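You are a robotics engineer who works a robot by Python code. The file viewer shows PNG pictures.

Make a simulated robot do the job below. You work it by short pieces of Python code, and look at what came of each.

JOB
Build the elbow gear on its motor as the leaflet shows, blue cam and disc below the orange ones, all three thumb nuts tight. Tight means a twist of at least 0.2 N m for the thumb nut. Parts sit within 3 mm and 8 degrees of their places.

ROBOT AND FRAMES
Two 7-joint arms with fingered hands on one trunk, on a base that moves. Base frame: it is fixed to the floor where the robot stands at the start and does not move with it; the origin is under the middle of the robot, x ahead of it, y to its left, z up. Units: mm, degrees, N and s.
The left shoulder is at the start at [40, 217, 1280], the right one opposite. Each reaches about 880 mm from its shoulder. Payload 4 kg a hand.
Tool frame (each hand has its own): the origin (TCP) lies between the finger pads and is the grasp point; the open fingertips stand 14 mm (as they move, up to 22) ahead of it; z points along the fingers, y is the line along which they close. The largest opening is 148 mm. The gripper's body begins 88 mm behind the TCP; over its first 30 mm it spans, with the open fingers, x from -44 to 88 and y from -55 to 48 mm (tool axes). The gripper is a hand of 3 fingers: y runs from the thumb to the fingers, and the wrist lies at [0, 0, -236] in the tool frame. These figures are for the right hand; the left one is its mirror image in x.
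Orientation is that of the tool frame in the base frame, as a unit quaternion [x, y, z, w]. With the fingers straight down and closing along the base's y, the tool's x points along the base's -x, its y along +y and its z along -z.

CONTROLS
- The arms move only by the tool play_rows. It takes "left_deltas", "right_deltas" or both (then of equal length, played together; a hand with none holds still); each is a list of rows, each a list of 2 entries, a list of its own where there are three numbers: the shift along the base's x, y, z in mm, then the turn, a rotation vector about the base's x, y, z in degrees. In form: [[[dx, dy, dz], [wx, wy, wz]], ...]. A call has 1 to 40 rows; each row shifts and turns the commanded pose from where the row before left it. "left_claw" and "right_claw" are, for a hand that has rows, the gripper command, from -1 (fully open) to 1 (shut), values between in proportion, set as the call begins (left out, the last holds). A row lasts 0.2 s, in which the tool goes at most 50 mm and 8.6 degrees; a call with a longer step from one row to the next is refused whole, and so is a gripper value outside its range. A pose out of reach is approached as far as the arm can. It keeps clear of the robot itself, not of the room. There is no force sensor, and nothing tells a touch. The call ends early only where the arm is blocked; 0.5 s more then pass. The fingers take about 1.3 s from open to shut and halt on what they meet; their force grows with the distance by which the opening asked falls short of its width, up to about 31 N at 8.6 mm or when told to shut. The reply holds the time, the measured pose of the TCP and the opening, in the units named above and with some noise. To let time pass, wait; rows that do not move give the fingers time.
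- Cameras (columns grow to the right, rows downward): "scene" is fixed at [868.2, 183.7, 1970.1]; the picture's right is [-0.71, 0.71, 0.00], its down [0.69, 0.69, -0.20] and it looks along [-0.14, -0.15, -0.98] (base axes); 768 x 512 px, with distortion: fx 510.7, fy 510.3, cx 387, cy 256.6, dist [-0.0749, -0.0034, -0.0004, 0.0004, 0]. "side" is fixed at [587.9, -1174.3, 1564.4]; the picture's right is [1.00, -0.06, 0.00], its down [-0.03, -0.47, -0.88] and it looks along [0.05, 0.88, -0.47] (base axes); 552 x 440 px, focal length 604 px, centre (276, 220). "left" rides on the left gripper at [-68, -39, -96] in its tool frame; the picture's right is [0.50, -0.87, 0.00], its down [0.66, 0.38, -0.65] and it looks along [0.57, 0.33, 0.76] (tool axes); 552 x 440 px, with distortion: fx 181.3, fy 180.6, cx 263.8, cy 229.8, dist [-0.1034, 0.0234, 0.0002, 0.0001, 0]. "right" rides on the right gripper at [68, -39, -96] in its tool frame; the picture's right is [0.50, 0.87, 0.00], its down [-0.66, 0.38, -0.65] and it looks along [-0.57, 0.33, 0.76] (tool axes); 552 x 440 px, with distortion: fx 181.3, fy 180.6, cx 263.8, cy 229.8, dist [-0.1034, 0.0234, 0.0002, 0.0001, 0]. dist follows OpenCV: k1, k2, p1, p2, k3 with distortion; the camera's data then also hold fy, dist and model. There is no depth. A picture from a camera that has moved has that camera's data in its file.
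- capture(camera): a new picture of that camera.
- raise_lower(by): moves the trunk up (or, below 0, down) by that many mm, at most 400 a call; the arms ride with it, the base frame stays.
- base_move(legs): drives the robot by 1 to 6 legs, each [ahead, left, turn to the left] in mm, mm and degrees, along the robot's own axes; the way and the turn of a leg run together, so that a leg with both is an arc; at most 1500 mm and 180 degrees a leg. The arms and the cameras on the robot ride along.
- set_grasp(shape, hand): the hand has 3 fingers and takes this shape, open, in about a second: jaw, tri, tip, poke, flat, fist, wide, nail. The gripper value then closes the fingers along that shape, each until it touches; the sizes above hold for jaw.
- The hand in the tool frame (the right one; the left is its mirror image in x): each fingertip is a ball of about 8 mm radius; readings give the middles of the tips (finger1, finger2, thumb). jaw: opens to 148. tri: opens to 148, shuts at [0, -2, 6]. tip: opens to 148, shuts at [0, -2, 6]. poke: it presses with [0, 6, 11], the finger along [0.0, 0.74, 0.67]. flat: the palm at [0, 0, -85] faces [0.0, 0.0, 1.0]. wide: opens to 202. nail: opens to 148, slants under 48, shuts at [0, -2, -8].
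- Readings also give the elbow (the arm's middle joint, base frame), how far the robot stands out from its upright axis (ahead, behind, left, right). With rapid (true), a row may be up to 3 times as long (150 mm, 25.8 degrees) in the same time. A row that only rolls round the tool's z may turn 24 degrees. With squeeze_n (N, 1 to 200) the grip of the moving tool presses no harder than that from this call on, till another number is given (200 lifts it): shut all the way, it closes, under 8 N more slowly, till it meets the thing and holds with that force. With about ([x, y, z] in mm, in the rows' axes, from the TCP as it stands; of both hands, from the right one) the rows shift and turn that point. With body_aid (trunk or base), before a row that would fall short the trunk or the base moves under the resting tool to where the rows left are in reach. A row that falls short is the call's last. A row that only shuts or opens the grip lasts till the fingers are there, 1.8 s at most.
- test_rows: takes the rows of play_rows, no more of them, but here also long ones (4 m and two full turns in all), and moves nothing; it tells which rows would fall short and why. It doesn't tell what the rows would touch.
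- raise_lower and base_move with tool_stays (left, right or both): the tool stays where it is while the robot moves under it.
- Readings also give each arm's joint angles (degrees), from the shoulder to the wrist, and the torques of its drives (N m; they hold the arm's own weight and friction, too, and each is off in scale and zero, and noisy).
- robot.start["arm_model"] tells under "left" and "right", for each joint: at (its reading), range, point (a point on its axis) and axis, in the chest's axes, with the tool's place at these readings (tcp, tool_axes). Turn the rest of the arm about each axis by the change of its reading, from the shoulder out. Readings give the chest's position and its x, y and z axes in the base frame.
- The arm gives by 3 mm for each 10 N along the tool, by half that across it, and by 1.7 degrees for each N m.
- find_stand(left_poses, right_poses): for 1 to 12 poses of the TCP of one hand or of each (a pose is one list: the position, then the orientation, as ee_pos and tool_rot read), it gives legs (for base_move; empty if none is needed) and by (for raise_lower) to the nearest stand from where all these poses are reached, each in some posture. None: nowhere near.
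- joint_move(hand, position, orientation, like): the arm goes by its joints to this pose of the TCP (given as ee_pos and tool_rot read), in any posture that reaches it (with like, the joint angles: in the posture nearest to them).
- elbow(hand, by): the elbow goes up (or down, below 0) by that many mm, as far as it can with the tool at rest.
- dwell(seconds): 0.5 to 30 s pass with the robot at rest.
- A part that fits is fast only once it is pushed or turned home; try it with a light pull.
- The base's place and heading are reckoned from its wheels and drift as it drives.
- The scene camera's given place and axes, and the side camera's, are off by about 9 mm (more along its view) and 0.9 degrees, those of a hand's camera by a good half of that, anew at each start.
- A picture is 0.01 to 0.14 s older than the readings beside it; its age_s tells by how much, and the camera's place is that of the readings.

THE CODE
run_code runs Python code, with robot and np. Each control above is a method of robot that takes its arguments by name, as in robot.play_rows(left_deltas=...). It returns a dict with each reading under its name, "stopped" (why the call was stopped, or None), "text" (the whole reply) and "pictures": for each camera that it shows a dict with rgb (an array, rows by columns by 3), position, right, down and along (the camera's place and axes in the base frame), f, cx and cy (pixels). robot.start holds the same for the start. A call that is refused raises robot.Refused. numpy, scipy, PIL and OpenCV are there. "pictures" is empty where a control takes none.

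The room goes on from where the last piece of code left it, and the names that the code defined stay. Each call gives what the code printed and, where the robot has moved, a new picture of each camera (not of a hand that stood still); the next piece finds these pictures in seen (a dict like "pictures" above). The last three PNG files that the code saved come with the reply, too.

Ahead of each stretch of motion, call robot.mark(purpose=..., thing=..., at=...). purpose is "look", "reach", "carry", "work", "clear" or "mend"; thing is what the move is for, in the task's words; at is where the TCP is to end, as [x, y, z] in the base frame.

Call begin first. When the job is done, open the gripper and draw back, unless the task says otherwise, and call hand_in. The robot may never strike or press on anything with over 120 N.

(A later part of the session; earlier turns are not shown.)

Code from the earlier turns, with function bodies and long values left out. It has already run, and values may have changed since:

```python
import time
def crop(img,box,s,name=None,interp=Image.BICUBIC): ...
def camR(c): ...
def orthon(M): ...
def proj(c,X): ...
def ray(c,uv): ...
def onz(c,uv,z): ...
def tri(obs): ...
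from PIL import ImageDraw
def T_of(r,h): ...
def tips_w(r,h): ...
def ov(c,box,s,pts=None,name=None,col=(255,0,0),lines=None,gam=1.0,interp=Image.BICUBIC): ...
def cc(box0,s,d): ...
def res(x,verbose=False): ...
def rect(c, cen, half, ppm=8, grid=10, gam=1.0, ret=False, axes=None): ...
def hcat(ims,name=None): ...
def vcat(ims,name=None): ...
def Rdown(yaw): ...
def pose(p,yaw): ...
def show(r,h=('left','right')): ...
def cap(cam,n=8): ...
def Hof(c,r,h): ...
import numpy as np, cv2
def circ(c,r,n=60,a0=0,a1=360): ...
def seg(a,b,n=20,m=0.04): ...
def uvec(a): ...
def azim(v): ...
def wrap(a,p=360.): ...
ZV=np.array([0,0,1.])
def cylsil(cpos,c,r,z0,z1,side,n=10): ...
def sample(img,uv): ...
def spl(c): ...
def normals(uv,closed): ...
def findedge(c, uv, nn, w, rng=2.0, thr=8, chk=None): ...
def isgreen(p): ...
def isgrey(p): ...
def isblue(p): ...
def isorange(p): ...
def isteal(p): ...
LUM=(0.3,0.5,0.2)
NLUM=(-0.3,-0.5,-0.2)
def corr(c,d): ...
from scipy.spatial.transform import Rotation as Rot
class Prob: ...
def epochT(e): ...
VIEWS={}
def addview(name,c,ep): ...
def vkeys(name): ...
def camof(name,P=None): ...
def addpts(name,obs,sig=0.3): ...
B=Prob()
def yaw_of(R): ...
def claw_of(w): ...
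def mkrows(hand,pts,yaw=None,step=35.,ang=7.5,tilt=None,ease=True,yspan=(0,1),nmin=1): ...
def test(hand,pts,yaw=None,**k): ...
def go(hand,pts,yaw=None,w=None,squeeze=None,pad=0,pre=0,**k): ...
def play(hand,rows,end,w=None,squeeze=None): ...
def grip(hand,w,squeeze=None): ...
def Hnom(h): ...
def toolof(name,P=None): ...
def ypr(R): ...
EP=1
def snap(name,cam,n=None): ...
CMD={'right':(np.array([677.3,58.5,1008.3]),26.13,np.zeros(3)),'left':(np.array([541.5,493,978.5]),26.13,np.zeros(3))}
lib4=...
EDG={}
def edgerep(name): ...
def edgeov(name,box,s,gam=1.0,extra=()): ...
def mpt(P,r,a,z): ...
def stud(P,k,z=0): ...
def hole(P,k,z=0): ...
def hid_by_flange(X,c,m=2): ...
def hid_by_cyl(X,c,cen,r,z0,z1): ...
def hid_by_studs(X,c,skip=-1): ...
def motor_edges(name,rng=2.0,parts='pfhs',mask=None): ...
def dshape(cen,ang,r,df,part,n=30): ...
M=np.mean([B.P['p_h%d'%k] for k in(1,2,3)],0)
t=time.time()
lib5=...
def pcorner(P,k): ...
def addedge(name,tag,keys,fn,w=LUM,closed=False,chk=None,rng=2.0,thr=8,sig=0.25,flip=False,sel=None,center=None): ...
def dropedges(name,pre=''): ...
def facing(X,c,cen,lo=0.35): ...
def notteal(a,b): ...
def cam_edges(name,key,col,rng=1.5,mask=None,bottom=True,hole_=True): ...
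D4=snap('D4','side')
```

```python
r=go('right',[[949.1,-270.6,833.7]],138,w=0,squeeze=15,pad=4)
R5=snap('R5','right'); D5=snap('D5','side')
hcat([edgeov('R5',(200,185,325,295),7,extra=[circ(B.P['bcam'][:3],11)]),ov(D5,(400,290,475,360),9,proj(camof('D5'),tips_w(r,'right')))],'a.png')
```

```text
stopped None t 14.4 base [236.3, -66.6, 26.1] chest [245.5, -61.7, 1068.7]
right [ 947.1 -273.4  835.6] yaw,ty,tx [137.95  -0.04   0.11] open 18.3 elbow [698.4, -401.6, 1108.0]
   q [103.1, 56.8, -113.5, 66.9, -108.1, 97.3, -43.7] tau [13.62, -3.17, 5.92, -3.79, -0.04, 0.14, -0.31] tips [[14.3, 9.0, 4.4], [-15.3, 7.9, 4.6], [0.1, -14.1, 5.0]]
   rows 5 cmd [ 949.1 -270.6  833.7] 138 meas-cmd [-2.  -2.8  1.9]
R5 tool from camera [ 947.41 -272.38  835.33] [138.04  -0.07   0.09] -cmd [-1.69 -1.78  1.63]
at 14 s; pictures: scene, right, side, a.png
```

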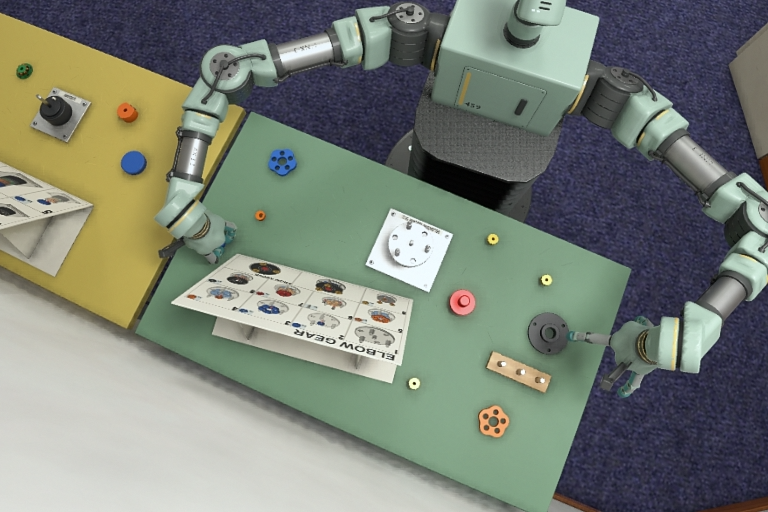

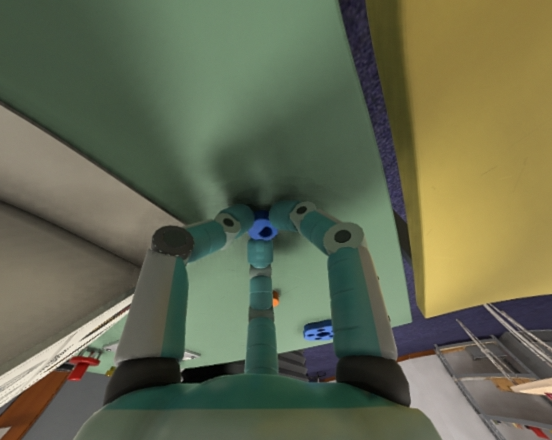

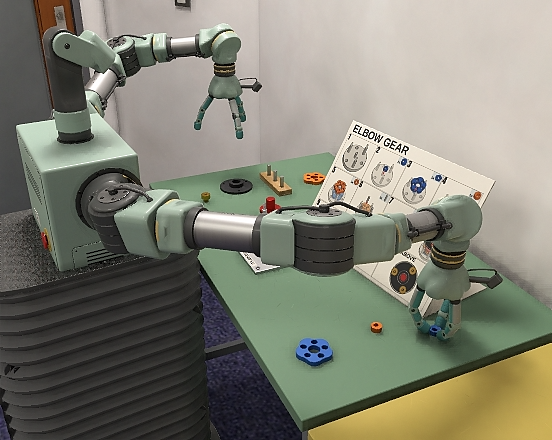

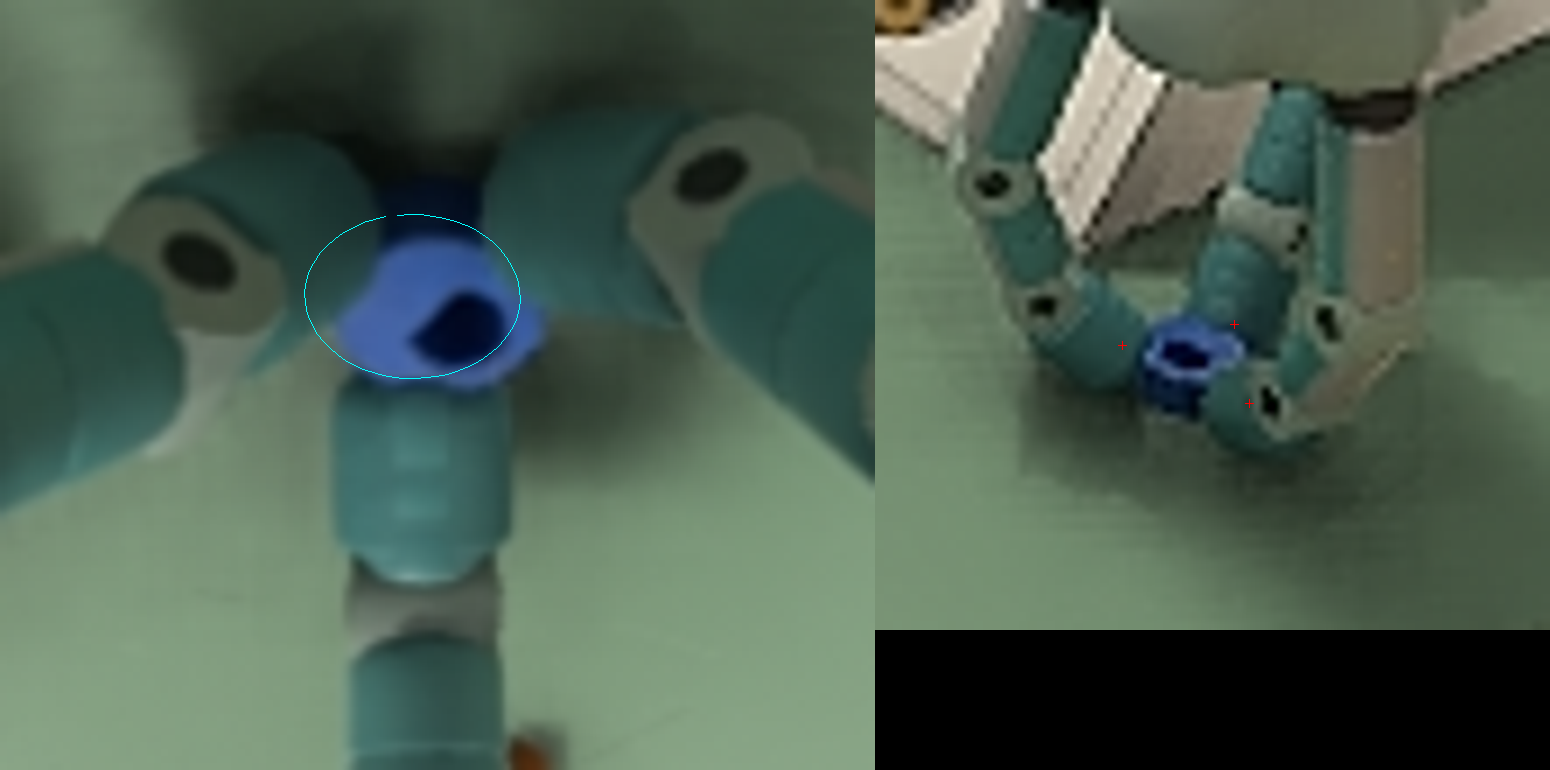

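```python
lib6=r'''
def cyc(cen,phi,R,e,rp,n=100):
    t=np.linspace(0,2*np.pi,n,endpoint=False); p=R*np.exp(1j*t)-e*np.exp(6j*t); d=1j*R*np.exp(1j*t)-6j*e*np.exp(6j*t)
    q=(p+rp*1j*d/np.abs(d))*np.exp(1j*np.radians(phi)); return np.array(cen)+np.stack([q.real,q.imag,0*t],1)
def ident(P,X): return X
def disc_edges(name,key,col,rng=1.5,mask=None,bottom=True,T=ident,tk=(),holes=True,bore=True,outer=True,sig=0.25):
    """B.P[key]=[x,y,ztop,azimuth of a hole]; discg=[e,rp,h,hole circle,hole r,bore r]"""
    m=(lambda X,c,uv:np.ones(len(X),bool)) if mask is None else mask
    w=np.array((-0.5,0,1) if col=='b' else (1,0,-0.3)); isc=isblue if col=='b' else isorange; ks=[key,'discg']+list(tk)
    cen=lambda P:P[key][:3]; out=lambda P,dz=0:cyc(cen(P)-dz*ZV,P[key][3]+(0 if col=='b' else 36),38.,P['discg'][0],P['discg'][1])
    C=lambda P,X:T(P,cen(P)[None])
    if outer: addedge(name,key+'top',ks,lambda P,c:T(P,out(P)),w,True,lambda a,b:isc(a)&~isteal(b),rng,center=C,sig=sig,sel=m)
    if bottom: addedge(name,key+'bot',ks,lambda P,c:T(P,out(P,P['discg'][2])),(0,-1,0),True,notteal,rng,thr=6,center=C,sel=lambda X,c,uv:m(X,c,uv)&facing(X,c,C(B.P,0)[0],0.6),sig=0.35)
    if bore: addedge(name,key+'bore',ks,lambda P,c:T(P,circ(cen(P),P['discg'][5],40)),-w,True,lambda a,b:isc(b)&~isteal(a),rng,center=C,sig=sig,sel=m)
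    if holes:
      for k in range(5):
        hc=lambda P,k=k:cen(P)+P['discg'][3]*uvec(P[key][3]+72*k)
        addedge(name,key+'h%d'%k,ks,lambda P,c,hc=hc:T(P,circ(hc(P),P['discg'][4],24)),-w,True,lambda a,b:isc(b)&~isteal(a),rng,center=lambda P,X,hc=hc:T(P,hc(P)[None]),sig=sig,sel=m)
def cam_edges(name,key,col,rng=1.5,mask=None,bottom=True,hole_=True,T=ident,tk=()):
    m=(lambda X,c,uv:np.ones(len(X),bool)) if mask is None else mask
    w=np.array((-0.5,0,1) if col=='b' else (1,0,-0.3)); sg=1 if col=='b' else -1; isc=isblue if col=='b' else isorange; ks=[key,'camg']+list(tk)
    cen=lambda P:P[key][:3]; hc=lambda P:P[key][:3]-sg*P['camg'][2]*uvec(P[key][3])
    addedge(name,key+'top',ks,lambda P,c:T(P,circ(cen(P),P['camg'][0],48)),w,True,lambda a,b:isc(a)&~isteal(b),rng,center=lambda P,X:T(P,cen(P)[None]),sig=0.2,sel=m)
    if bottom: addedge(name,key+'bot',ks,lambda P,c:T(P,circ(cen(P)-P['camg'][1]*ZV,P['camg'][0],48)),(0,-1,0),True,notteal,rng,thr=6,center=lambda P,X:T(P,cen(P)[None]-P['camg'][1]*ZV),sel=lambda X,c,uv:m(X,c,uv)&facing(X,c,T(B.P,cen(B.P)[None])[0]),sig=0.3)
    if hole_:
      for part in('arc','flat'):
        addedge(name,key+part,ks,lambda P,c,part=part:T(P,dshape(hc(P),P[key][3],P['camg'][3],P['camg'][4],part)),-w,False,lambda a,b:~isteal(b),rng,center=lambda P,X:T(P,hc(P)[None]),sig=0.15,sel=m)
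R0D=Rdown(0).as_matrix()
def heldT(name,key):
    """hand frame: origin TCP, axes = base axes at yaw 0. key+'_t' = tilt (deg) about the part's top centre"""
    def T(P,X):
        p,R=toolof(name,P); o=P[key][:3]; Y=(X-o)@Rot.from_rotvec(np.radians(np.r_[P[key+'_t'],0])).as_matrix().T+o
        return p+Y@(R@R0D.T).T
    return T
def to_hand(name,X):
    p,R=toolof(name); return (np.array(X)-p)@(R@R0D.T)
def pr(*ks):
    for k in ks: print('  ',k,B.P[k],'sd',B.sd.get(k))
'''
open('lib6.py','w').write(lib6); exec(lib6)
B.par('discg',[2.5,5.5,9,20.7,6,11],[.5,1,1.5,1,1,1]); B.par('bdisc',np.r_[B.P['p_bd'],12]); B.par('odisc',np.r_[B.P['p_od'],-5.5])
for k,p in (('bdisc','p_bd'),('odisc','p_od')):
    B.term(('tie',k),[k,p],lambda P,k=k,p=p:(P[k][:3]-P[p])/0.4); B.term(('tie',k+'z'),[k,'discg','zt'],lambda P,k=k:(P[k][2:3]-P['discg'][2]-P['zt'])/0.02)
addpts('R4',{'A':(200.5,355.6)},0.7)
for it in range(2):
    for n in('R3','R4'): cam_edges(n,'bcam','b'); disc_edges(n,'bdisc','b',1.5,holes=False,bore=False)
    cam_edges('D0','bcam','b',1.0,hole_=False); cam_edges('D0','ocam','o',1.0,hole_=False); cam_edges('S0','bcam','b',1.0,bottom=False,hole_=False); cam_edges('S0','ocam','o',1.0,bottom=False,hole_=False)
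    disc_edges('S0','bdisc','b',1.0,bottom=False); disc_edges('S0','odisc','o',1.0,bottom=False); disc_edges('D0','bdisc','b',1.0)
    B.solve(it=4)
pr('mot','zpl','zm','zt','he_right','bcam','camg','discg','bdisc','odisc','v_R3','v_R4','eb_right','rs')
for n in('R3','R4'): edgerep(n); print(toolof(n)[0],to_hand(n,B.P['bcam'][:3]))
# the held cam
c=camof('R5'); X=onz(c,[(200+440/7,185+317/7)],B.P['bcam'][2]+0.5)[0]
B.par('hb',np.r_[to_hand('R5',X),39-138],[5,5,0.7,20]); B.par('hb_t',[0,0],1.5)
for it in range(3):
    cam_edges('R5','hb','b',T=heldT('R5','hb'),tk=['hb_t'],bottom=False); B.solve(['hb','hb_t'])
pr('hb','hb_t'); edgerep('R5')
hcat([edgeov('R5',(240,203,285,248),16),edgeov('R4',(298,315,343,345),16)],'a.png')
```

```text
mot [647.49  49.05  21.28] sd [0.52 0.53 0.1 ]
   zpl [827.] sd [0.98]
   zm [881.25] sd [0.94]
   zt [819.83] sd [1.]
   he_right [ 2.54 -4.48 -2.28 -0.01 -0.12  0.88] sd [0.62 0.8  0.7  0.06 0.09 0.08]
   bcam [ 947.82 -271.24  831.02   37.44] sd [0.6  0.52 1.   1.  ]
   camg [10.43 11.19  2.31  5.62  3.5 ] sd [0.05 0.16 0.08 0.06 0.09]
   discg [ 2.09  6.35 10.98 20.5   6.18 11.44] sd [0.1  0.09 0.17 0.09 0.1  0.13]
   bdisc [ 706.97 -317.12  830.81   11.97] sd [0.73 0.65 0.99 0.28]
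   odisc [794.42 446.35 830.81  -6.76] sd [0.84 0.74 0.99 0.37]
   v_R3 [ 0.05 -0.47  0.47  0.07 -0.04 -0.01] sd [0.37 0.36 0.38 0.06 0.07 0.06]
   v_R4 [-0.09  0.38 -0.31  0.04 -0.09  0.03] sd [0.37 0.35 0.38 0.06 0.07 0.06]
   eb_right [0.43] sd [0.04]
   rs [5.64] sd [0.06]
R3 bcamtop:48 +0.04/0.15 bcambot:17 -0.18/0.35 bcamarc:30 +0.03/0.14 bcamflat:10 -0.04/0.07 bdisctop:86 -0.08/0.29 bdiscbot:29 -0.04/0.09
[ 947.2  -269.76  869.19] [ -1.39   0.82 -38.17]
R4 bcamtop:42 +0.06/0.22 bcambot:16 +0.01/0.27 bcamarc:30 -0.05/0.16 bcamflat:10 +0.06/0.09 bdisctop:69 -0.09/0.29 bdiscbot:29 -0.03/0.16
[ 946.79 -271.66  835.86] [-0.48 -0.99 -4.84]
   hb [  1.8    2.67  -4.09 -97.78] sd [0.35 0.21 0.46 1.56]
   hb_t [-1.32  1.68] sd [0.61 0.61]
R5 hbtop:22 -0.12/0.37 hbarc:30 +0.13/0.15 hbflat:10 +0.13/0.07
at 14 s; pictures: a.png
```

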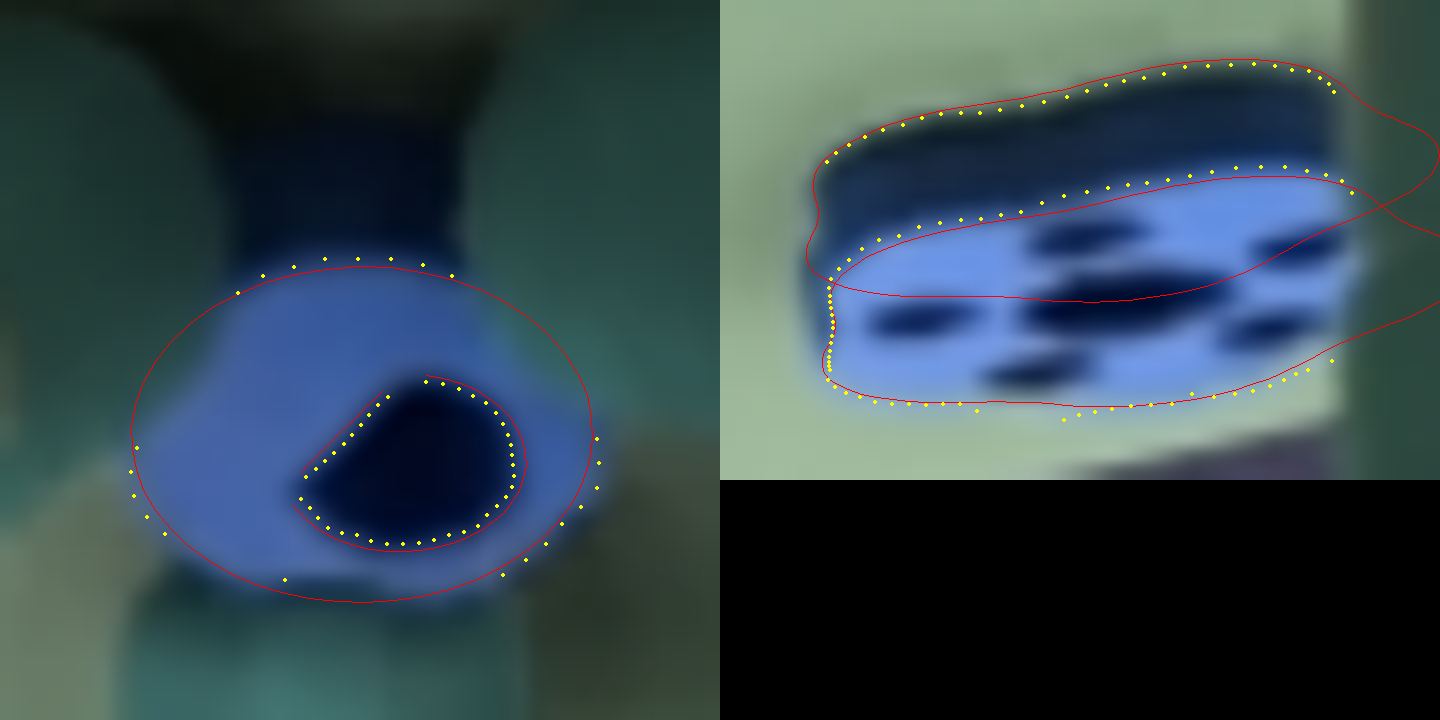

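```python
lib7=r'''
def addread(name):
    c=VIEWS[name]; h=c['cam']; p0,R0_=T_of(c['read'],h)
    def f(P):
        p,R=toolof(name,P); Re,te=epochT(P['ep%d'%c['ep']])
        return np.r_[(p-(Re@p0+te))/0.7,Rot.from_matrix(R@(Re@R0_).T).as_rotvec(degrees=True)/0.07]
    B.term(('read',name),['v_'+name,'ep%d'%c['ep']],f)
def addodo(a,b,sig=None):
    h=VIEWS[a]['cam']; ca,cb=VIEWS[a]['read']['cmd'][h],VIEWS[b]['read']['cmd'][h]; d=cb[0]-ca[0]
    dR=((Rot.from_rotvec(np.radians(cb[2]))*Rdown(cb[1]))*(Rot.from_rotvec(np.radians(ca[2]))*Rdown(ca[1])).inv()).as_matrix()
    s=sig or 0.25+0.008*np.linalg.norm(d)
    def f(P):
        pa,Ra=toolof(a,P); pb,Rb=toolof(b,P); Re,_=epochT(P['ep%d'%VIEWS[a]['ep']])
        return np.r_[(pb-pa-Re@d)/s,Rot.from_matrix(Rb@(dR@Ra).T).as_rotvec(degrees=True)/(s*0.25)]
    B.term(('odo',a,b),['v_'+a,'v_'+b],f)
def snap(name,cam,n=None):
    c=cap(cam,n or (20 if cam=='left' else 8)); addview(name,c,EP if cam in('left','right') else 0)
    if cam in('left','right'):
        addread(name); p,R=toolof(name); print(name,'tool from camera',p,ypr(R),'-cmd',p-CMD[cam][0])
    return c
VSIG=[0.7,0.7,0.7,0.07,0.07,0.07]
'''
open('lib7.py','w').write(lib7); exec(lib7)
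for k in B.P:
    if k.startswith('v_'): B.pri[k]=(np.zeros(6),np.array(VSIG))
for n in ('R0','L0','R1','L1','R2','L2','R3','R4','R5'): addread(n)
addodo('R3','R4'); addodo('R4','R5')
src=open('lib6.py').read().replace("circ(cen(P)-P['camg'][1]*ZV,P['camg'][0],48)","circ(cen(P)-P['camg'][1]*ZV,P['camg'][0]+0.5,48)").replace("out=lambda P,dz=0:cyc(cen(P)-dz*ZV,P[key][3]+(0 if col=='b' else 36),38.,P['discg'][0],P['discg'][1])","out=lambda P,dz=0:cyc(cen(P)-dz*ZV,P[key][3]+(0 if col=='b' else 36),38.,P['discg'][0],P['discg'][1]-(0.5 if dz else 0))")
open('lib6.py','w').write(src); exec(src)
B.pri['hb']=(B.P['hb'].copy(),np.array([5,5,1.5,20]))
for it in range(2):
    for n in('R3','R4'): cam_edges(n,'bcam','b')
    for n in('R3','R4','R5'): disc_edges(n,'bdisc','b',1.5,holes=False,bore=False)
    for n in('D0','D4'): cam_edges(n,'bcam','b',1.0); cam_edges(n,'ocam','o',1.0,hole_=False)
    disc_edges('D0','bdisc','b',1.0)
    cam_edges('R5','hb','b',T=heldT('R5','hb'),tk=['hb_t','v_R5'],bottom=False); cam_edges('D5','hb','b',1.0,T=heldT('R5','hb'),tk=['hb_t','v_R5'])
    B.solve(it=4)
pr('mot','zpl','zm','zt','he_right','bcam','camg','discg','v_R3','v_R4','v_R5','hb','hb_t')
for n in('R4','R5','D4','D5'): edgerep(n)
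print(toolof('R4')[0],toolof('R5')[0],heldT('R5','hb')(B.P,B.P['hb'][None,:3]))
hcat([edgeov('D4',(424,318,449,343),26),edgeov('D5',(424,318,449,343),26)],'a.png')
```

```text
mot [647.6   48.65  21.25] sd [0.47 0.49 0.1 ]
   zpl [826.95] sd [0.83]
   zm [881.2] sd [0.8]
   zt [820.12] sd [0.83]
   he_right [ 2.37 -4.86 -2.67  0.01 -0.11  0.92] sd [0.59 0.71 0.62 0.05 0.08 0.08]
   bcam [ 948.42 -271.98  830.78   38.5 ] sd [0.56 0.48 0.83 0.99]
   camg [10.45 10.65  2.25  5.6   3.52] sd [0.05 0.14 0.06 0.05 0.07]
   discg [ 2.09  6.34 10.77 20.51  6.25 11.5 ] sd [0.09 0.09 0.15 0.09 0.09 0.12]
   v_R3 [ 0.76 -0.93 -0.04  0.   -0.04 -0.05] sd [0.32 0.31 0.33 0.04 0.04 0.04]
   v_R4 [ 0.48 -0.04 -0.84 -0.   -0.02 -0.  ] sd [0.31 0.3  0.3  0.04 0.04 0.04]
   v_R5 [-0.05  0.16 -0.09 -0.01 -0.06  0.07] sd [0.33 0.31 0.32 0.04 0.04 0.04]
   hb [  1.43   2.33  -4.14 -97.79] sd [0.48 0.54 0.81 1.53]
   hb_t [-1.39  1.63] sd [0.58 0.56]
R4 bcamtop:42 +0.07/0.22 bcambot:16 +0.06/0.21 bcamarc:30 -0.15/0.16 bcamflat:10 +0.01/0.10 bdisctop:69 -0.09/0.31 bdiscbot:29 -0.13/0.18
R5 bdisctop:63 -0.10/0.34 bdiscbot:23 -0.12/0.11 hbtop:22 -0.08/0.37 hbarc:30 +0.06/0.14 hbflat:10 +0.12/0.07
D4 bcamtop:34 -0.13/0.37 bcambot:14 +0.06/0.10 bcamarc:30 +0.21/0.17 bcamflat:10 -0.11/0.11 ocamtop:48 +0.06/0.13 ocambot:19 -0.02/0.14
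D5 hbtop:14 +0.00/0.33 hbbot:11 +0.09/0.23 hbarc:26 +0.09/0.11 hbflat:10 -0.08/0.12
[ 947.22 -272.48  836.03] [ 947.37 -272.18  835.51] [[ 944.76 -272.95  831.37]]
at 14 s; pictures: a.png
```

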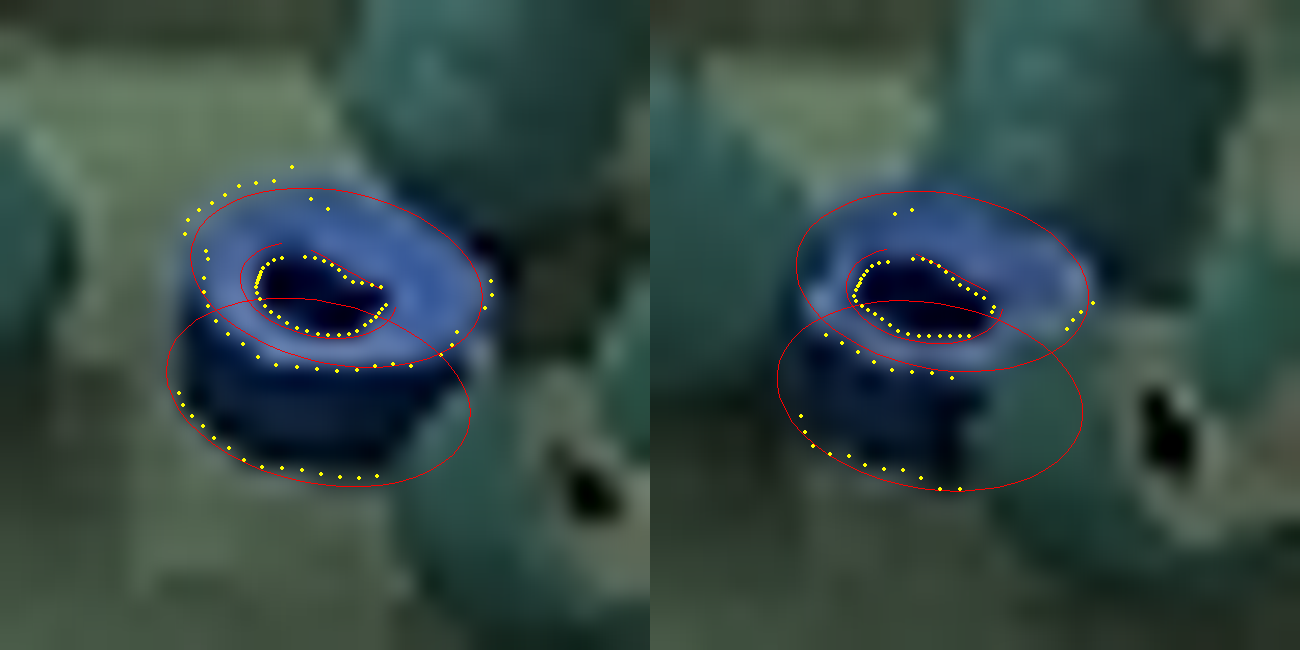

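```python
robot.mark(purpose='carry',thing='blue cam',at=[648.3,43.8,896])
r=go('right',[[949,-270.6,900],[800,-150,975],[649,44.8,985],[649,44.8,942]],29.1,step=40,ang=8,yspan=(0.1,0.85))
R6=snap('R6','right'); D6=snap('D6','side')
motor_edges('R6',3.0)
edgeov('R6',(150,100,380,290),6).save('a.png')
ov(D6,(215,150,330,280),7,name='b.png')
```

```text
stopped None t 20.1 base [236.3, -66.6, 26.1] chest [245.6, -61.2, 1068.2]
right [648.8  44.6 944.7] yaw,ty,tx [28.96  0.25 -0.42] open 18.8 elbow [729.3, -228.0, 1151.4]
   q [103.4, 27.4, -85.4, 113.7, -113.7, 116.8, 135.6] tau [14.76, -0.47, 5.8, -3.93, 0.02, 0.12, -0.35] tips [[14.9, 9.6, 5.7], [-14.7, 8.5, 4.7], [0.1, -13.5, 4.4]]
   rows 22 cmd [649.   44.8 942. ] 29.1 meas-cmd [-0.2 -0.2  2.7]
R6 tool from camera [646.88  42.96 942.5 ] [28.94  0.26 -0.36] -cmd [-2.12 -1.84  0.5 ]
at 20 s; pictures: scene, right, side, a.png, b.png
```

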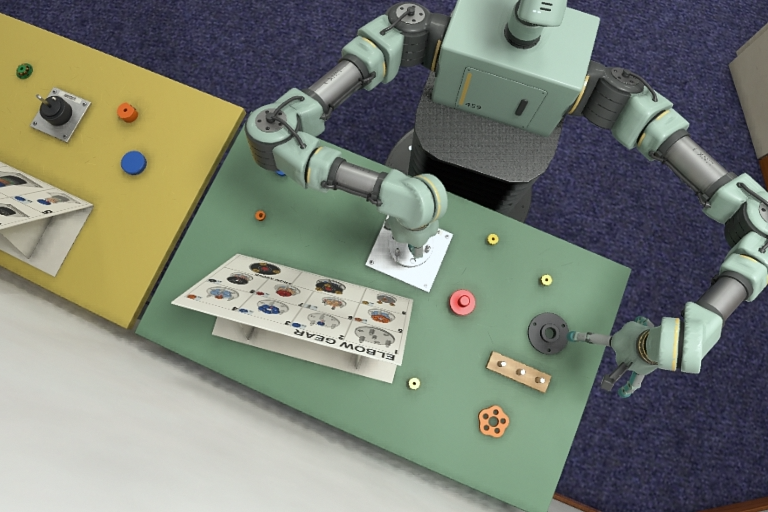

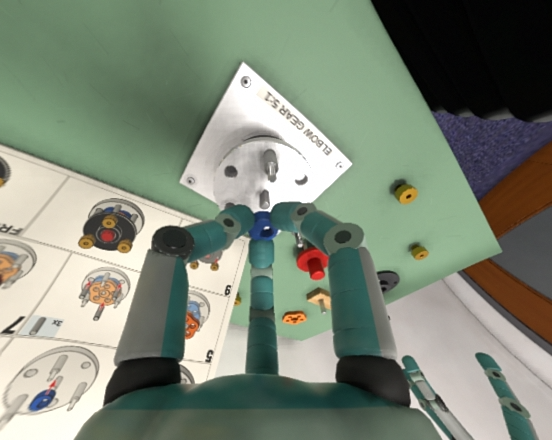

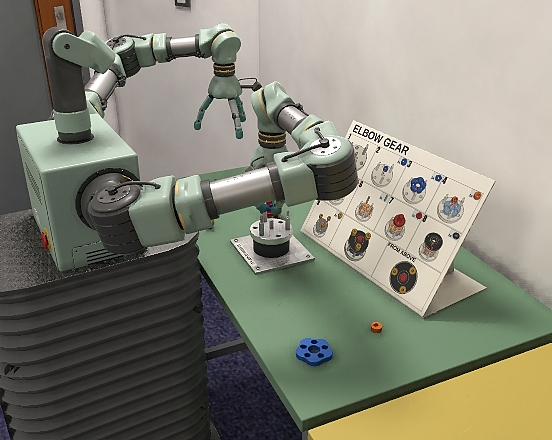

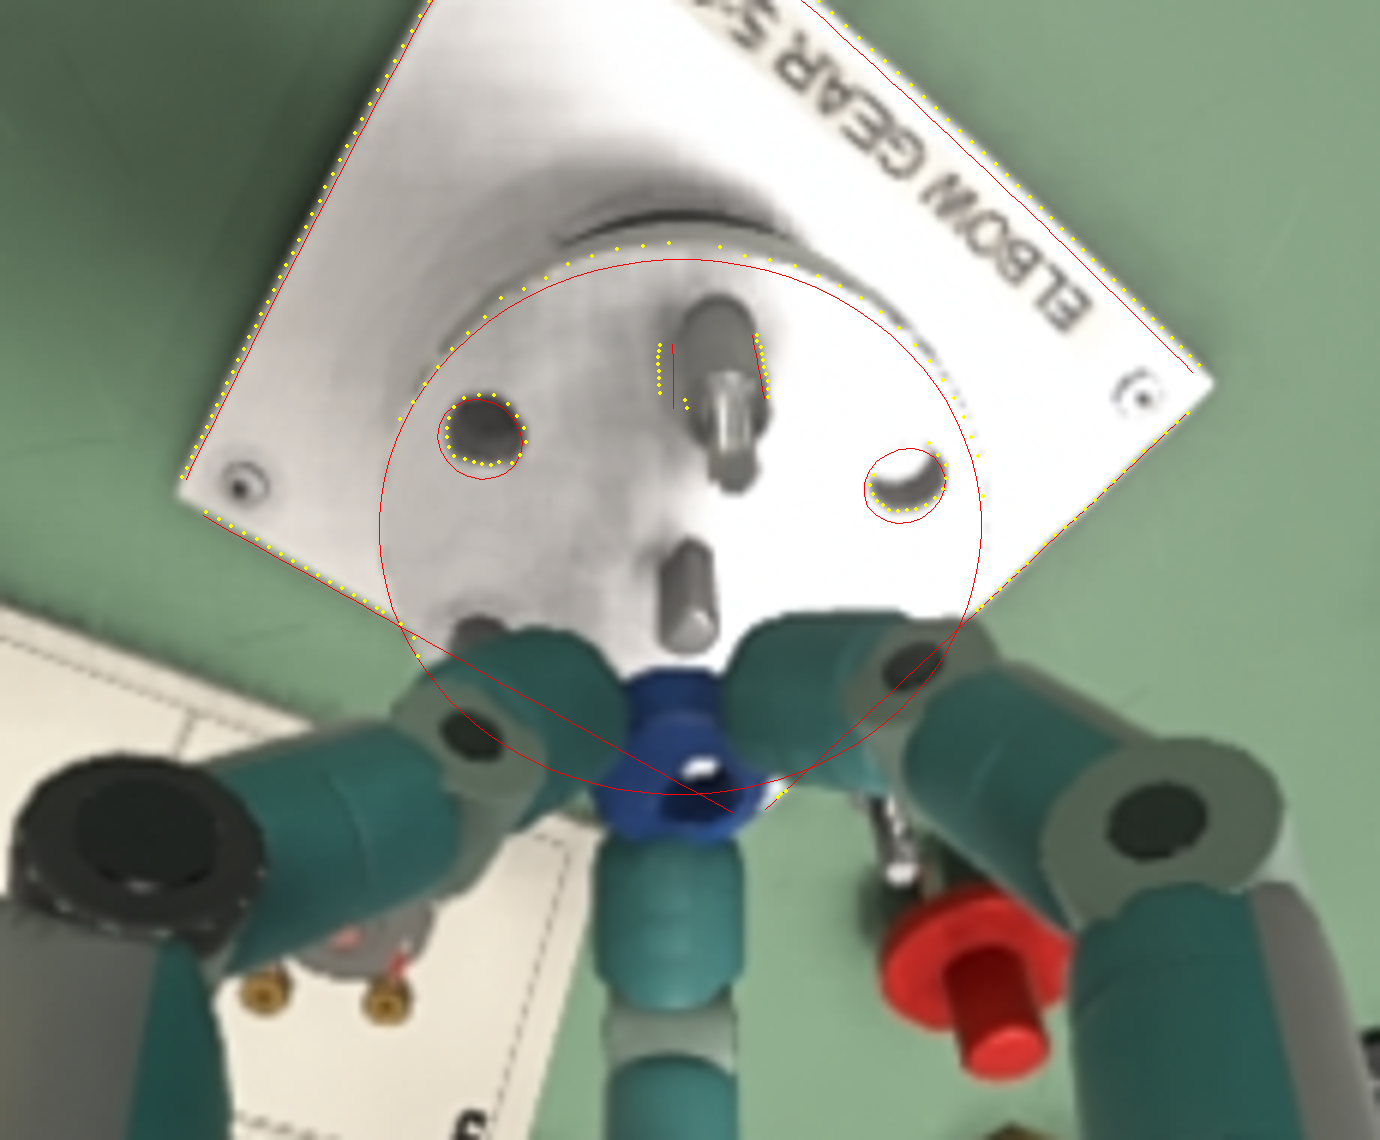

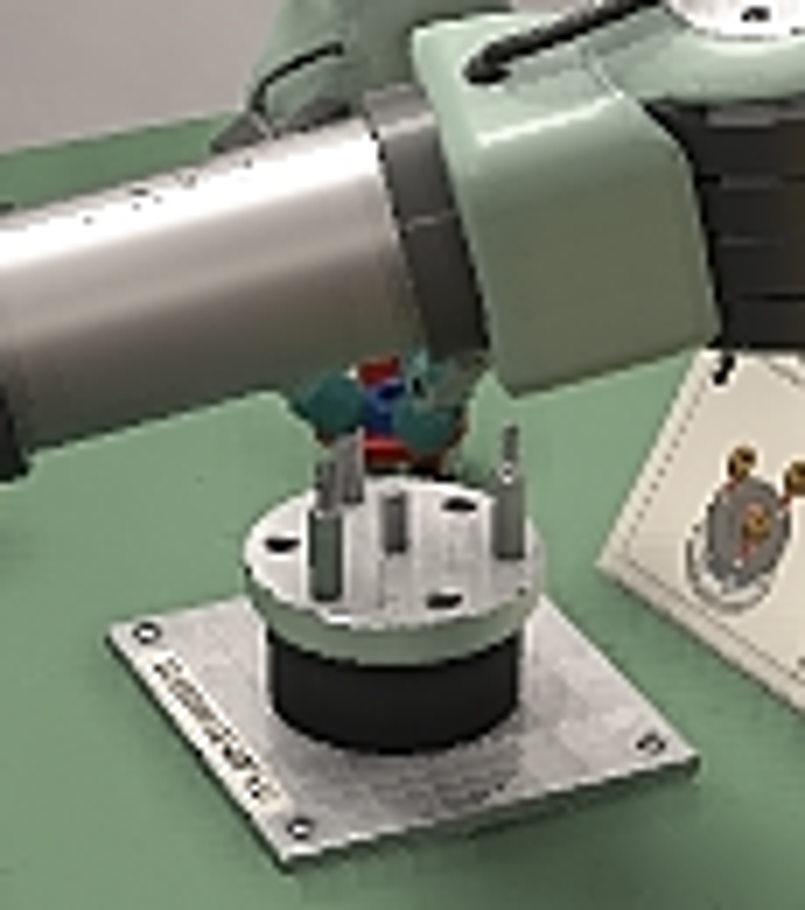

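```python
lib8=r'''
def shaft_edges(name,rng=1.2,base=True,top=True,z0=2,mask=None):
    """shaft=[flat azimuth,r,df,height]"""
    m=(lambda X,c,uv:np.ones(len(X),bool)) if mask is None else mask
    ks=['mot','zm','shaft']; cen=lambda P,h=0:mpt(P,0,0,P['zm'][0]+h); g=lambda a,b:isgrey(b)&isgrey(a)
    def sil(P,c,sd):
        X=cylsil(c['position'],cen(P),P['shaft'][1],P['zm'][0]+z0,P['zm'][0]+P['shaft'][3]-3,sd)
        a=np.degrees(np.arccos(P['shaft'][2]/P['shaft'][1])); d=wrap(azim(X[0]-cen(P))-P['shaft'][0])
        if abs(d)<a: X[:,:2]=(cen(P)+P['shaft'][1]*uvec(P['shaft'][0]+np.sign(d)*a))[:2]
        return X
    for sd in(-1,1): addedge(name,'sh%+d'%sd,ks,lambda P,c,sd=sd:sil(P,c,sd),NLUM,False,g,rng,center=lambda P,X:cen(P)*[1,1,0]+X[:,2:]*ZV,sig=0.25,sel=m)
    if base:
      for part in('arc','flat'):
        addedge(name,'shb'+part,ks,lambda P,c,part=part:dshape(cen(P),P['shaft'][0],P['shaft'][1],P['shaft'][2],part),NLUM,False,g,rng,center=lambda P,X:cen(P),sig=0.2,
           sel=(lambda X,c,uv:m(X,c,uv)&facing(X,c,cen(B.P),0.2)) if part=='arc' else (lambda X,c,uv:m(X,c,uv)&(uvec(B.P['shaft'][0])@(c['position']-cen(B.P))>0)))
def sideview(name,c0,c1,s,half=(50,50)):
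    u,v=proj(camof(name),c0)[0]; return (int(u-half[0]),int(v-half[1]),int(u+half[0]),int(v+half[1]))
def boxat(name,X,h,h2=None):
    u,v=proj(camof(name),X)[0]; h2=h2 or h; return (int(u-h),int(v-h2),int(u-h)+2*h,int(v-h2)+2*h2)
'''
open('lib8.py','w').write(lib8); exec(lib8)
addpts('R6',{'n1':(406,191.5),'od':(294.5,317.5),'red':(150+1005/6,100+1053/6)},0.7)
B.solve(it=3)
for it in range(2):
    motor_edges('R6',1.5); B.solve(it=3)
B.par('shaft',[-68.7,5,3,20],[20,.5,.5,1.0])
for it in range(2):
    shaft_edges('R6'); shaft_edges('R2',0.9); B.solve(['shaft'])
pr('mot','zm','he_right','v_R6','shaft','ring','rh','rs'); edgerep('R6'); print(toolof('R6')[0],ypr(toolof('R6')[1]))
P=B.P; c=camof('R6'); sh=lambda h,d=0:dshape(mpt(P,0,0,P['zm'][0]+h),P['shaft'][0],P['shaft'][1]-d,P['shaft'][2]-d,'arc')
hcat([ov(R6,(252,185,278,213),26,gam=1.5),edgeov('R6',(252,185,278,213),26,gam=1.5,extra=[sh(20),sh(20,1)])],'a.png')
T=heldT('R5','hb'); T6=heldT('R6','hb')
ex=[T6(P,circ(P['hb'][:3],10.45)),T6(P,circ(P['hb'][:3]-10*ZV,11))]
hcat([ov(R6,(243,203,285,245),17,gam=0.6),edgeov('R6',(243,203,285,245),17,gam=0.6,extra=ex)],'b.png')
edgeov('D6',(252,192,290,234),20,extra=ex+[sh(20),sh(0)]).save('c.png')
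```

```text
mot [647.58  48.71  21.24] sd None
   zm [881.31] sd None
   he_right [ 2.08 -4.68 -2.6   0.03 -0.06  0.94] sd None
   v_R6 [-0.48  1.44  0.21  0.02  0.02  0.  ] sd None
   shaft [-68.86   4.94   2.87  20.  ] sd [2.4  0.06 0.09 1.  ]
   ring [37.83] sd None
   rh [6.3] sd None
   rs [5.66] sd None
R6 pl0:50 -0.14/0.29 pl1:16 -0.02/0.05 pl2:25 -0.06/0.22 pl3:50 -0.10/0.18 fl:38 +0.05/0.50 h0:20 +0.16/0.35 s0+1:3 +0.23/0.03 h2:15 +0.05/0.16 s2-1:10 -0.08/0.12 sh-1:10 -0.10/0.13 sh+1:10 +0.09/0.03 shbarc:9 -0.03/0.12 shbflat:10 -0.02/0.13
[647.86  43.77 943.24] [28.95  0.28 -0.37]
at 20 s; pictures: a.png, b.png, c.png
```

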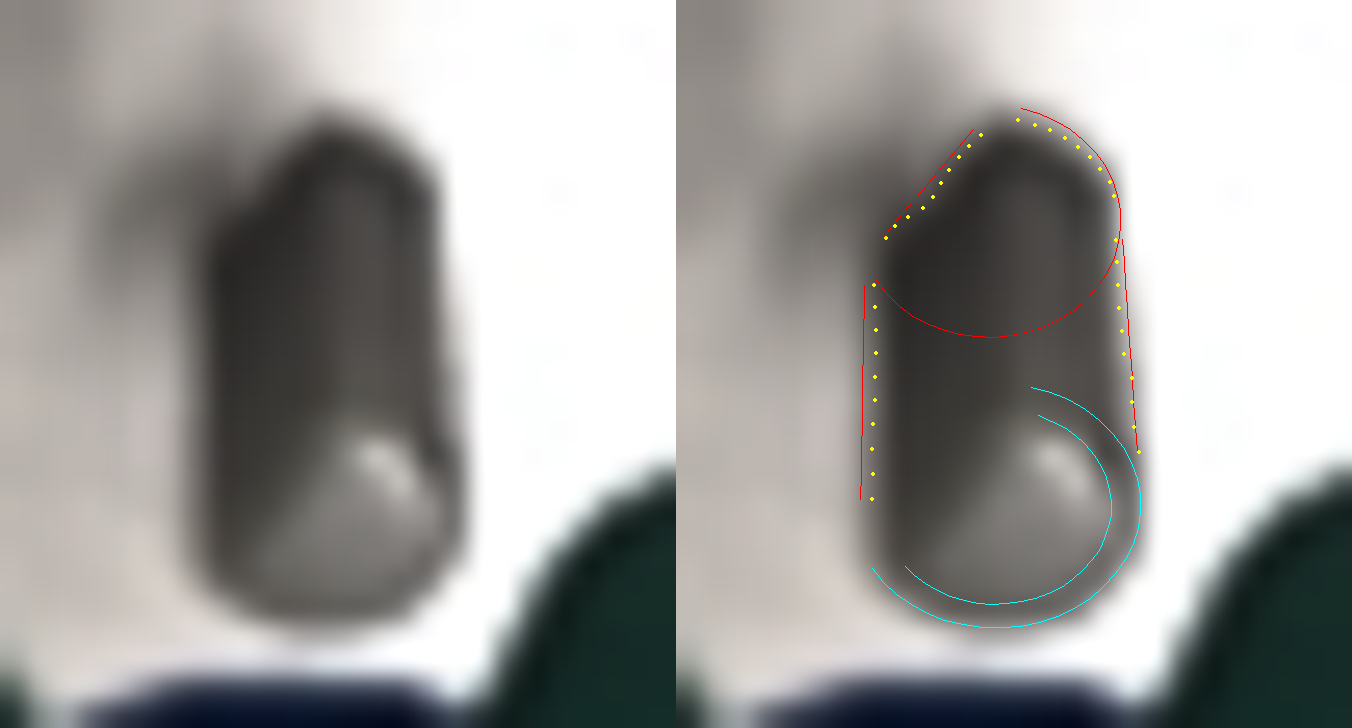

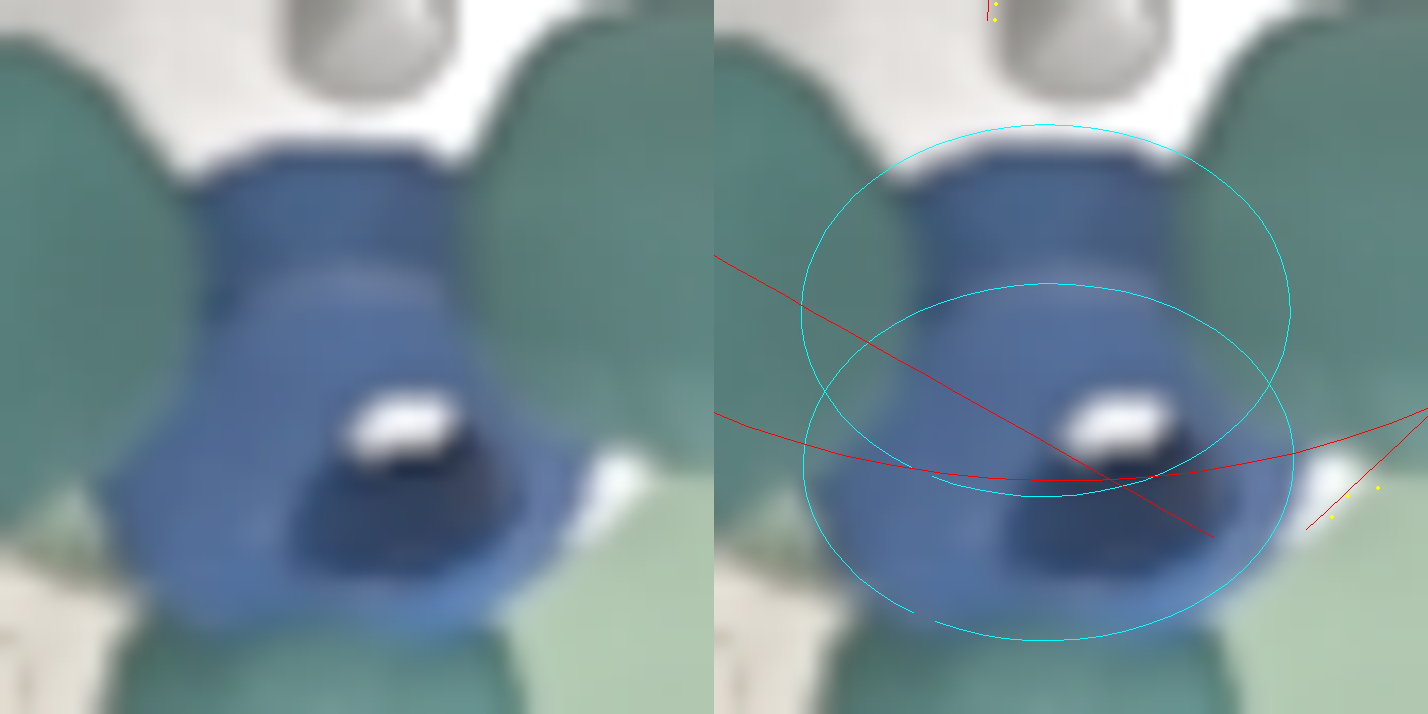

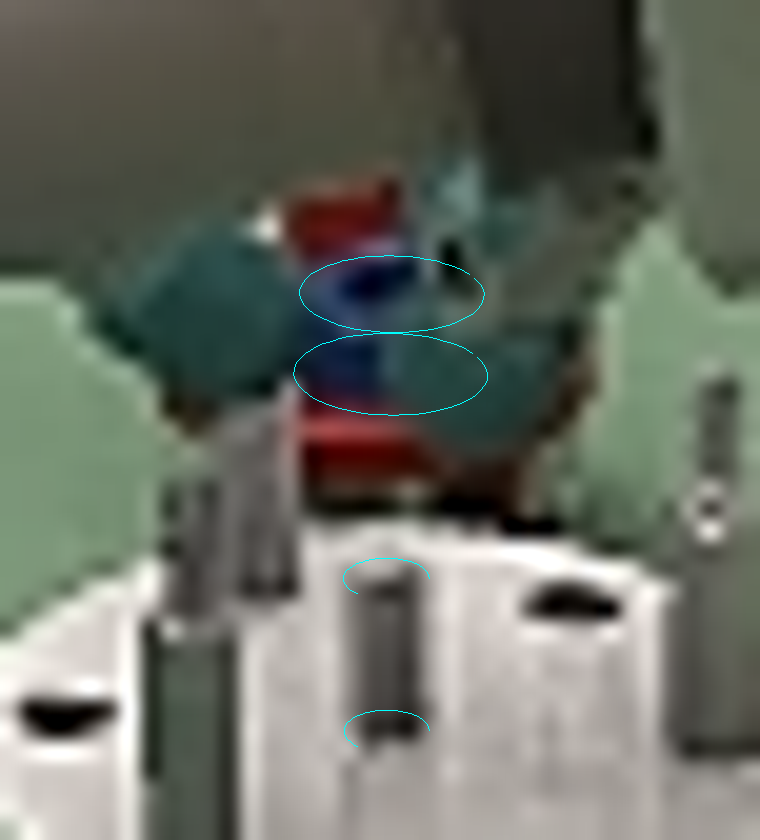

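```python
def rect_hand(name,o,half,ppm,grid=5,gam=1.0):
    p,R=toolof(name); A=R@R0D.T
    return rect(camof(name),p+A@np.array(o,float),half,ppm,grid,gam,axes=(A@[0,-1,0],A@[-1,0,0]))
hcat([rect_hand('R4',to_hand('R4',B.P['bcam'][:3]),14,18),rect_hand('R5',B.P['hb'][:3],14,18,gam=0.7),rect_hand('R6',B.P['hb'][:3],14,18,gam=0.7)],'a.png')
```

```text
at 20 s; pictures: a.png
```

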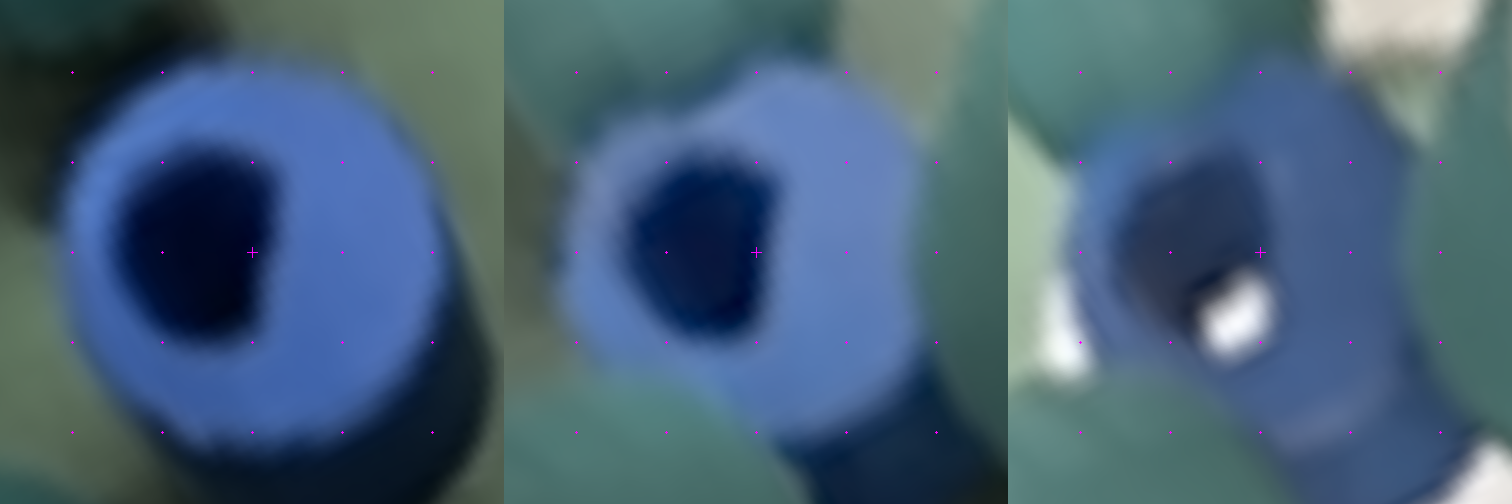

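```python
lib9=r'''
def held_cam(name,key,col,init,zsig=0.6,it=3,rng=1.3,extra=None):
    B.par(key,init,[5,5,zsig,30]); B.par(key+'_t',[0,0],2.0)
    T=heldT(name,key); ks=[key,key+'_t','camg','v_'+name]; sg=1 if col=='b' else -1; isc=isblue if col=='b' else isorange
    w=np.array((-0.5,0,1) if col=='b' else (1,0,-0.3))
    cen=lambda P:P[key][:3]; hc=lambda P:P[key][:3]-sg*P['camg'][2]*uvec(P[key][3])
    for _ in range(it):
        addedge(name,key+'top',ks,lambda P,c:T(P,circ(cen(P),P['camg'][0]+0.3,60)),None,True,lambda a,b:isc(a)&~isteal(b)&~isc(b),rng,center=lambda P,X:T(P,cen(P)[None]),sig=0.25,thr=5,sel=lambda X,c,uv:~facing(X,c,T(B.P,cen(B.P)[None])[0],0.0))
        addedge(name,key+'topn',ks,lambda P,c:T(P,circ(cen(P),P['camg'][0],60)),w,True,lambda a,b:isc(a)&isc(b),rng,center=lambda P,X:T(P,cen(P)[None]),sig=0.3,thr=10,sel=lambda X,c,uv:facing(X,c,T(B.P,cen(B.P)[None])[0],0.7))
        addedge(name,key+'bot',ks,lambda P,c:T(P,circ(cen(P)-9.6*ZV,P['camg'][0]+0.5,90)),None,True,lambda a,b:isc(a)&~isteal(b)&~isc(b),rng,center=lambda P,X:T(P,cen(P)[None]-9.6*ZV),sig=0.25,sel=lambda X,c,uv:facing(X,c,T(B.P,cen(B.P)[None])[0],0.7))
        for part in('arc','flat'):
            addedge(name,key+part,ks,lambda P,c,part=part:T(P,dshape(hc(P),P[key][3],P['camg'][3],P['camg'][4],part)),-w,False,lambda a,b:isc(b)&(a.sum(1)<b.sum(1)),rng,center=lambda P,X:T(P,hc(P)[None]),sig=0.15,thr=4)
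        if extra: extra(T)
        B.solve([key,key+'_t'])
    pr(key,key+'_t'); edgerep(name)
    hb=T(B.P,hc(B.P)[None]-10*ZV)[0]; ht=T(B.P,hc(B.P)[None])[0]; print('bore bottom',hb,'top',ht,'to shaft',B.P['mot'][:2]-hb[:2],'flat',B.P[key][3]+ypr(toolof(name)[1])[0])
    return T
'''
open('lib9.py','w').write(lib9); exec(lib9)
T6=held_cam('R6','hb6','b',[1.6,2.6,-4.3,-78])
P=B.P; hc=P['hb6'][:3]-P['camg'][2]*uvec(P['hb6'][3])
ex=[T6(P,dshape(hc-9.7*ZV,P['hb6'][3],5.2,3.2,'arc'))]
hcat([edgeov('R6',(243,203,285,245),17,gam=0.6,extra=ex),edgeov('D6',(260,196,284,220),30,extra=[T6(P,dshape(hc,P['hb6'][3],5.6,3.5,'arc')),T6(P,circ(P['hb6'][:3],10.5)),T6(P,circ(P['hb6'][:3]-10*ZV,11))],gam=0.7)],'a.png')
```

```text
hb6 [  0.45   1.84  -2.13 -87.09] sd [0.24 0.16 0.36 2.13]
   hb6_t [-0.81  3.5 ] sd [0.81 0.9 ]
R6 pl0:50 -0.14/0.29 pl1:16 -0.02/0.05 pl2:25 -0.06/0.22 pl3:50 -0.10/0.18 fl:38 +0.05/0.50 h0:20 +0.16/0.35 s0+1:3 +0.23/0.03 h2:15 +0.05/0.16 s2-1:10 -0.08/0.12 sh-1:10 -0.10/0.13 sh+1:10 +0.09/0.03 shbarc:9 -0.03/0.12 shbflat:10 -0.02/0.13 hb6top:14 -0.00/0.32 hb6bot:18 -0.26/0.12 hb6arc:26 -0.04/0.26 hb6flat:8 +0.09/0.15
bore bottom [645.65  47.02 931.09] top [646.17  47.5  941.07] to shaft [1.93 1.7 ] flat -58.14280556795343
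at 20 s; pictures: a.png
```

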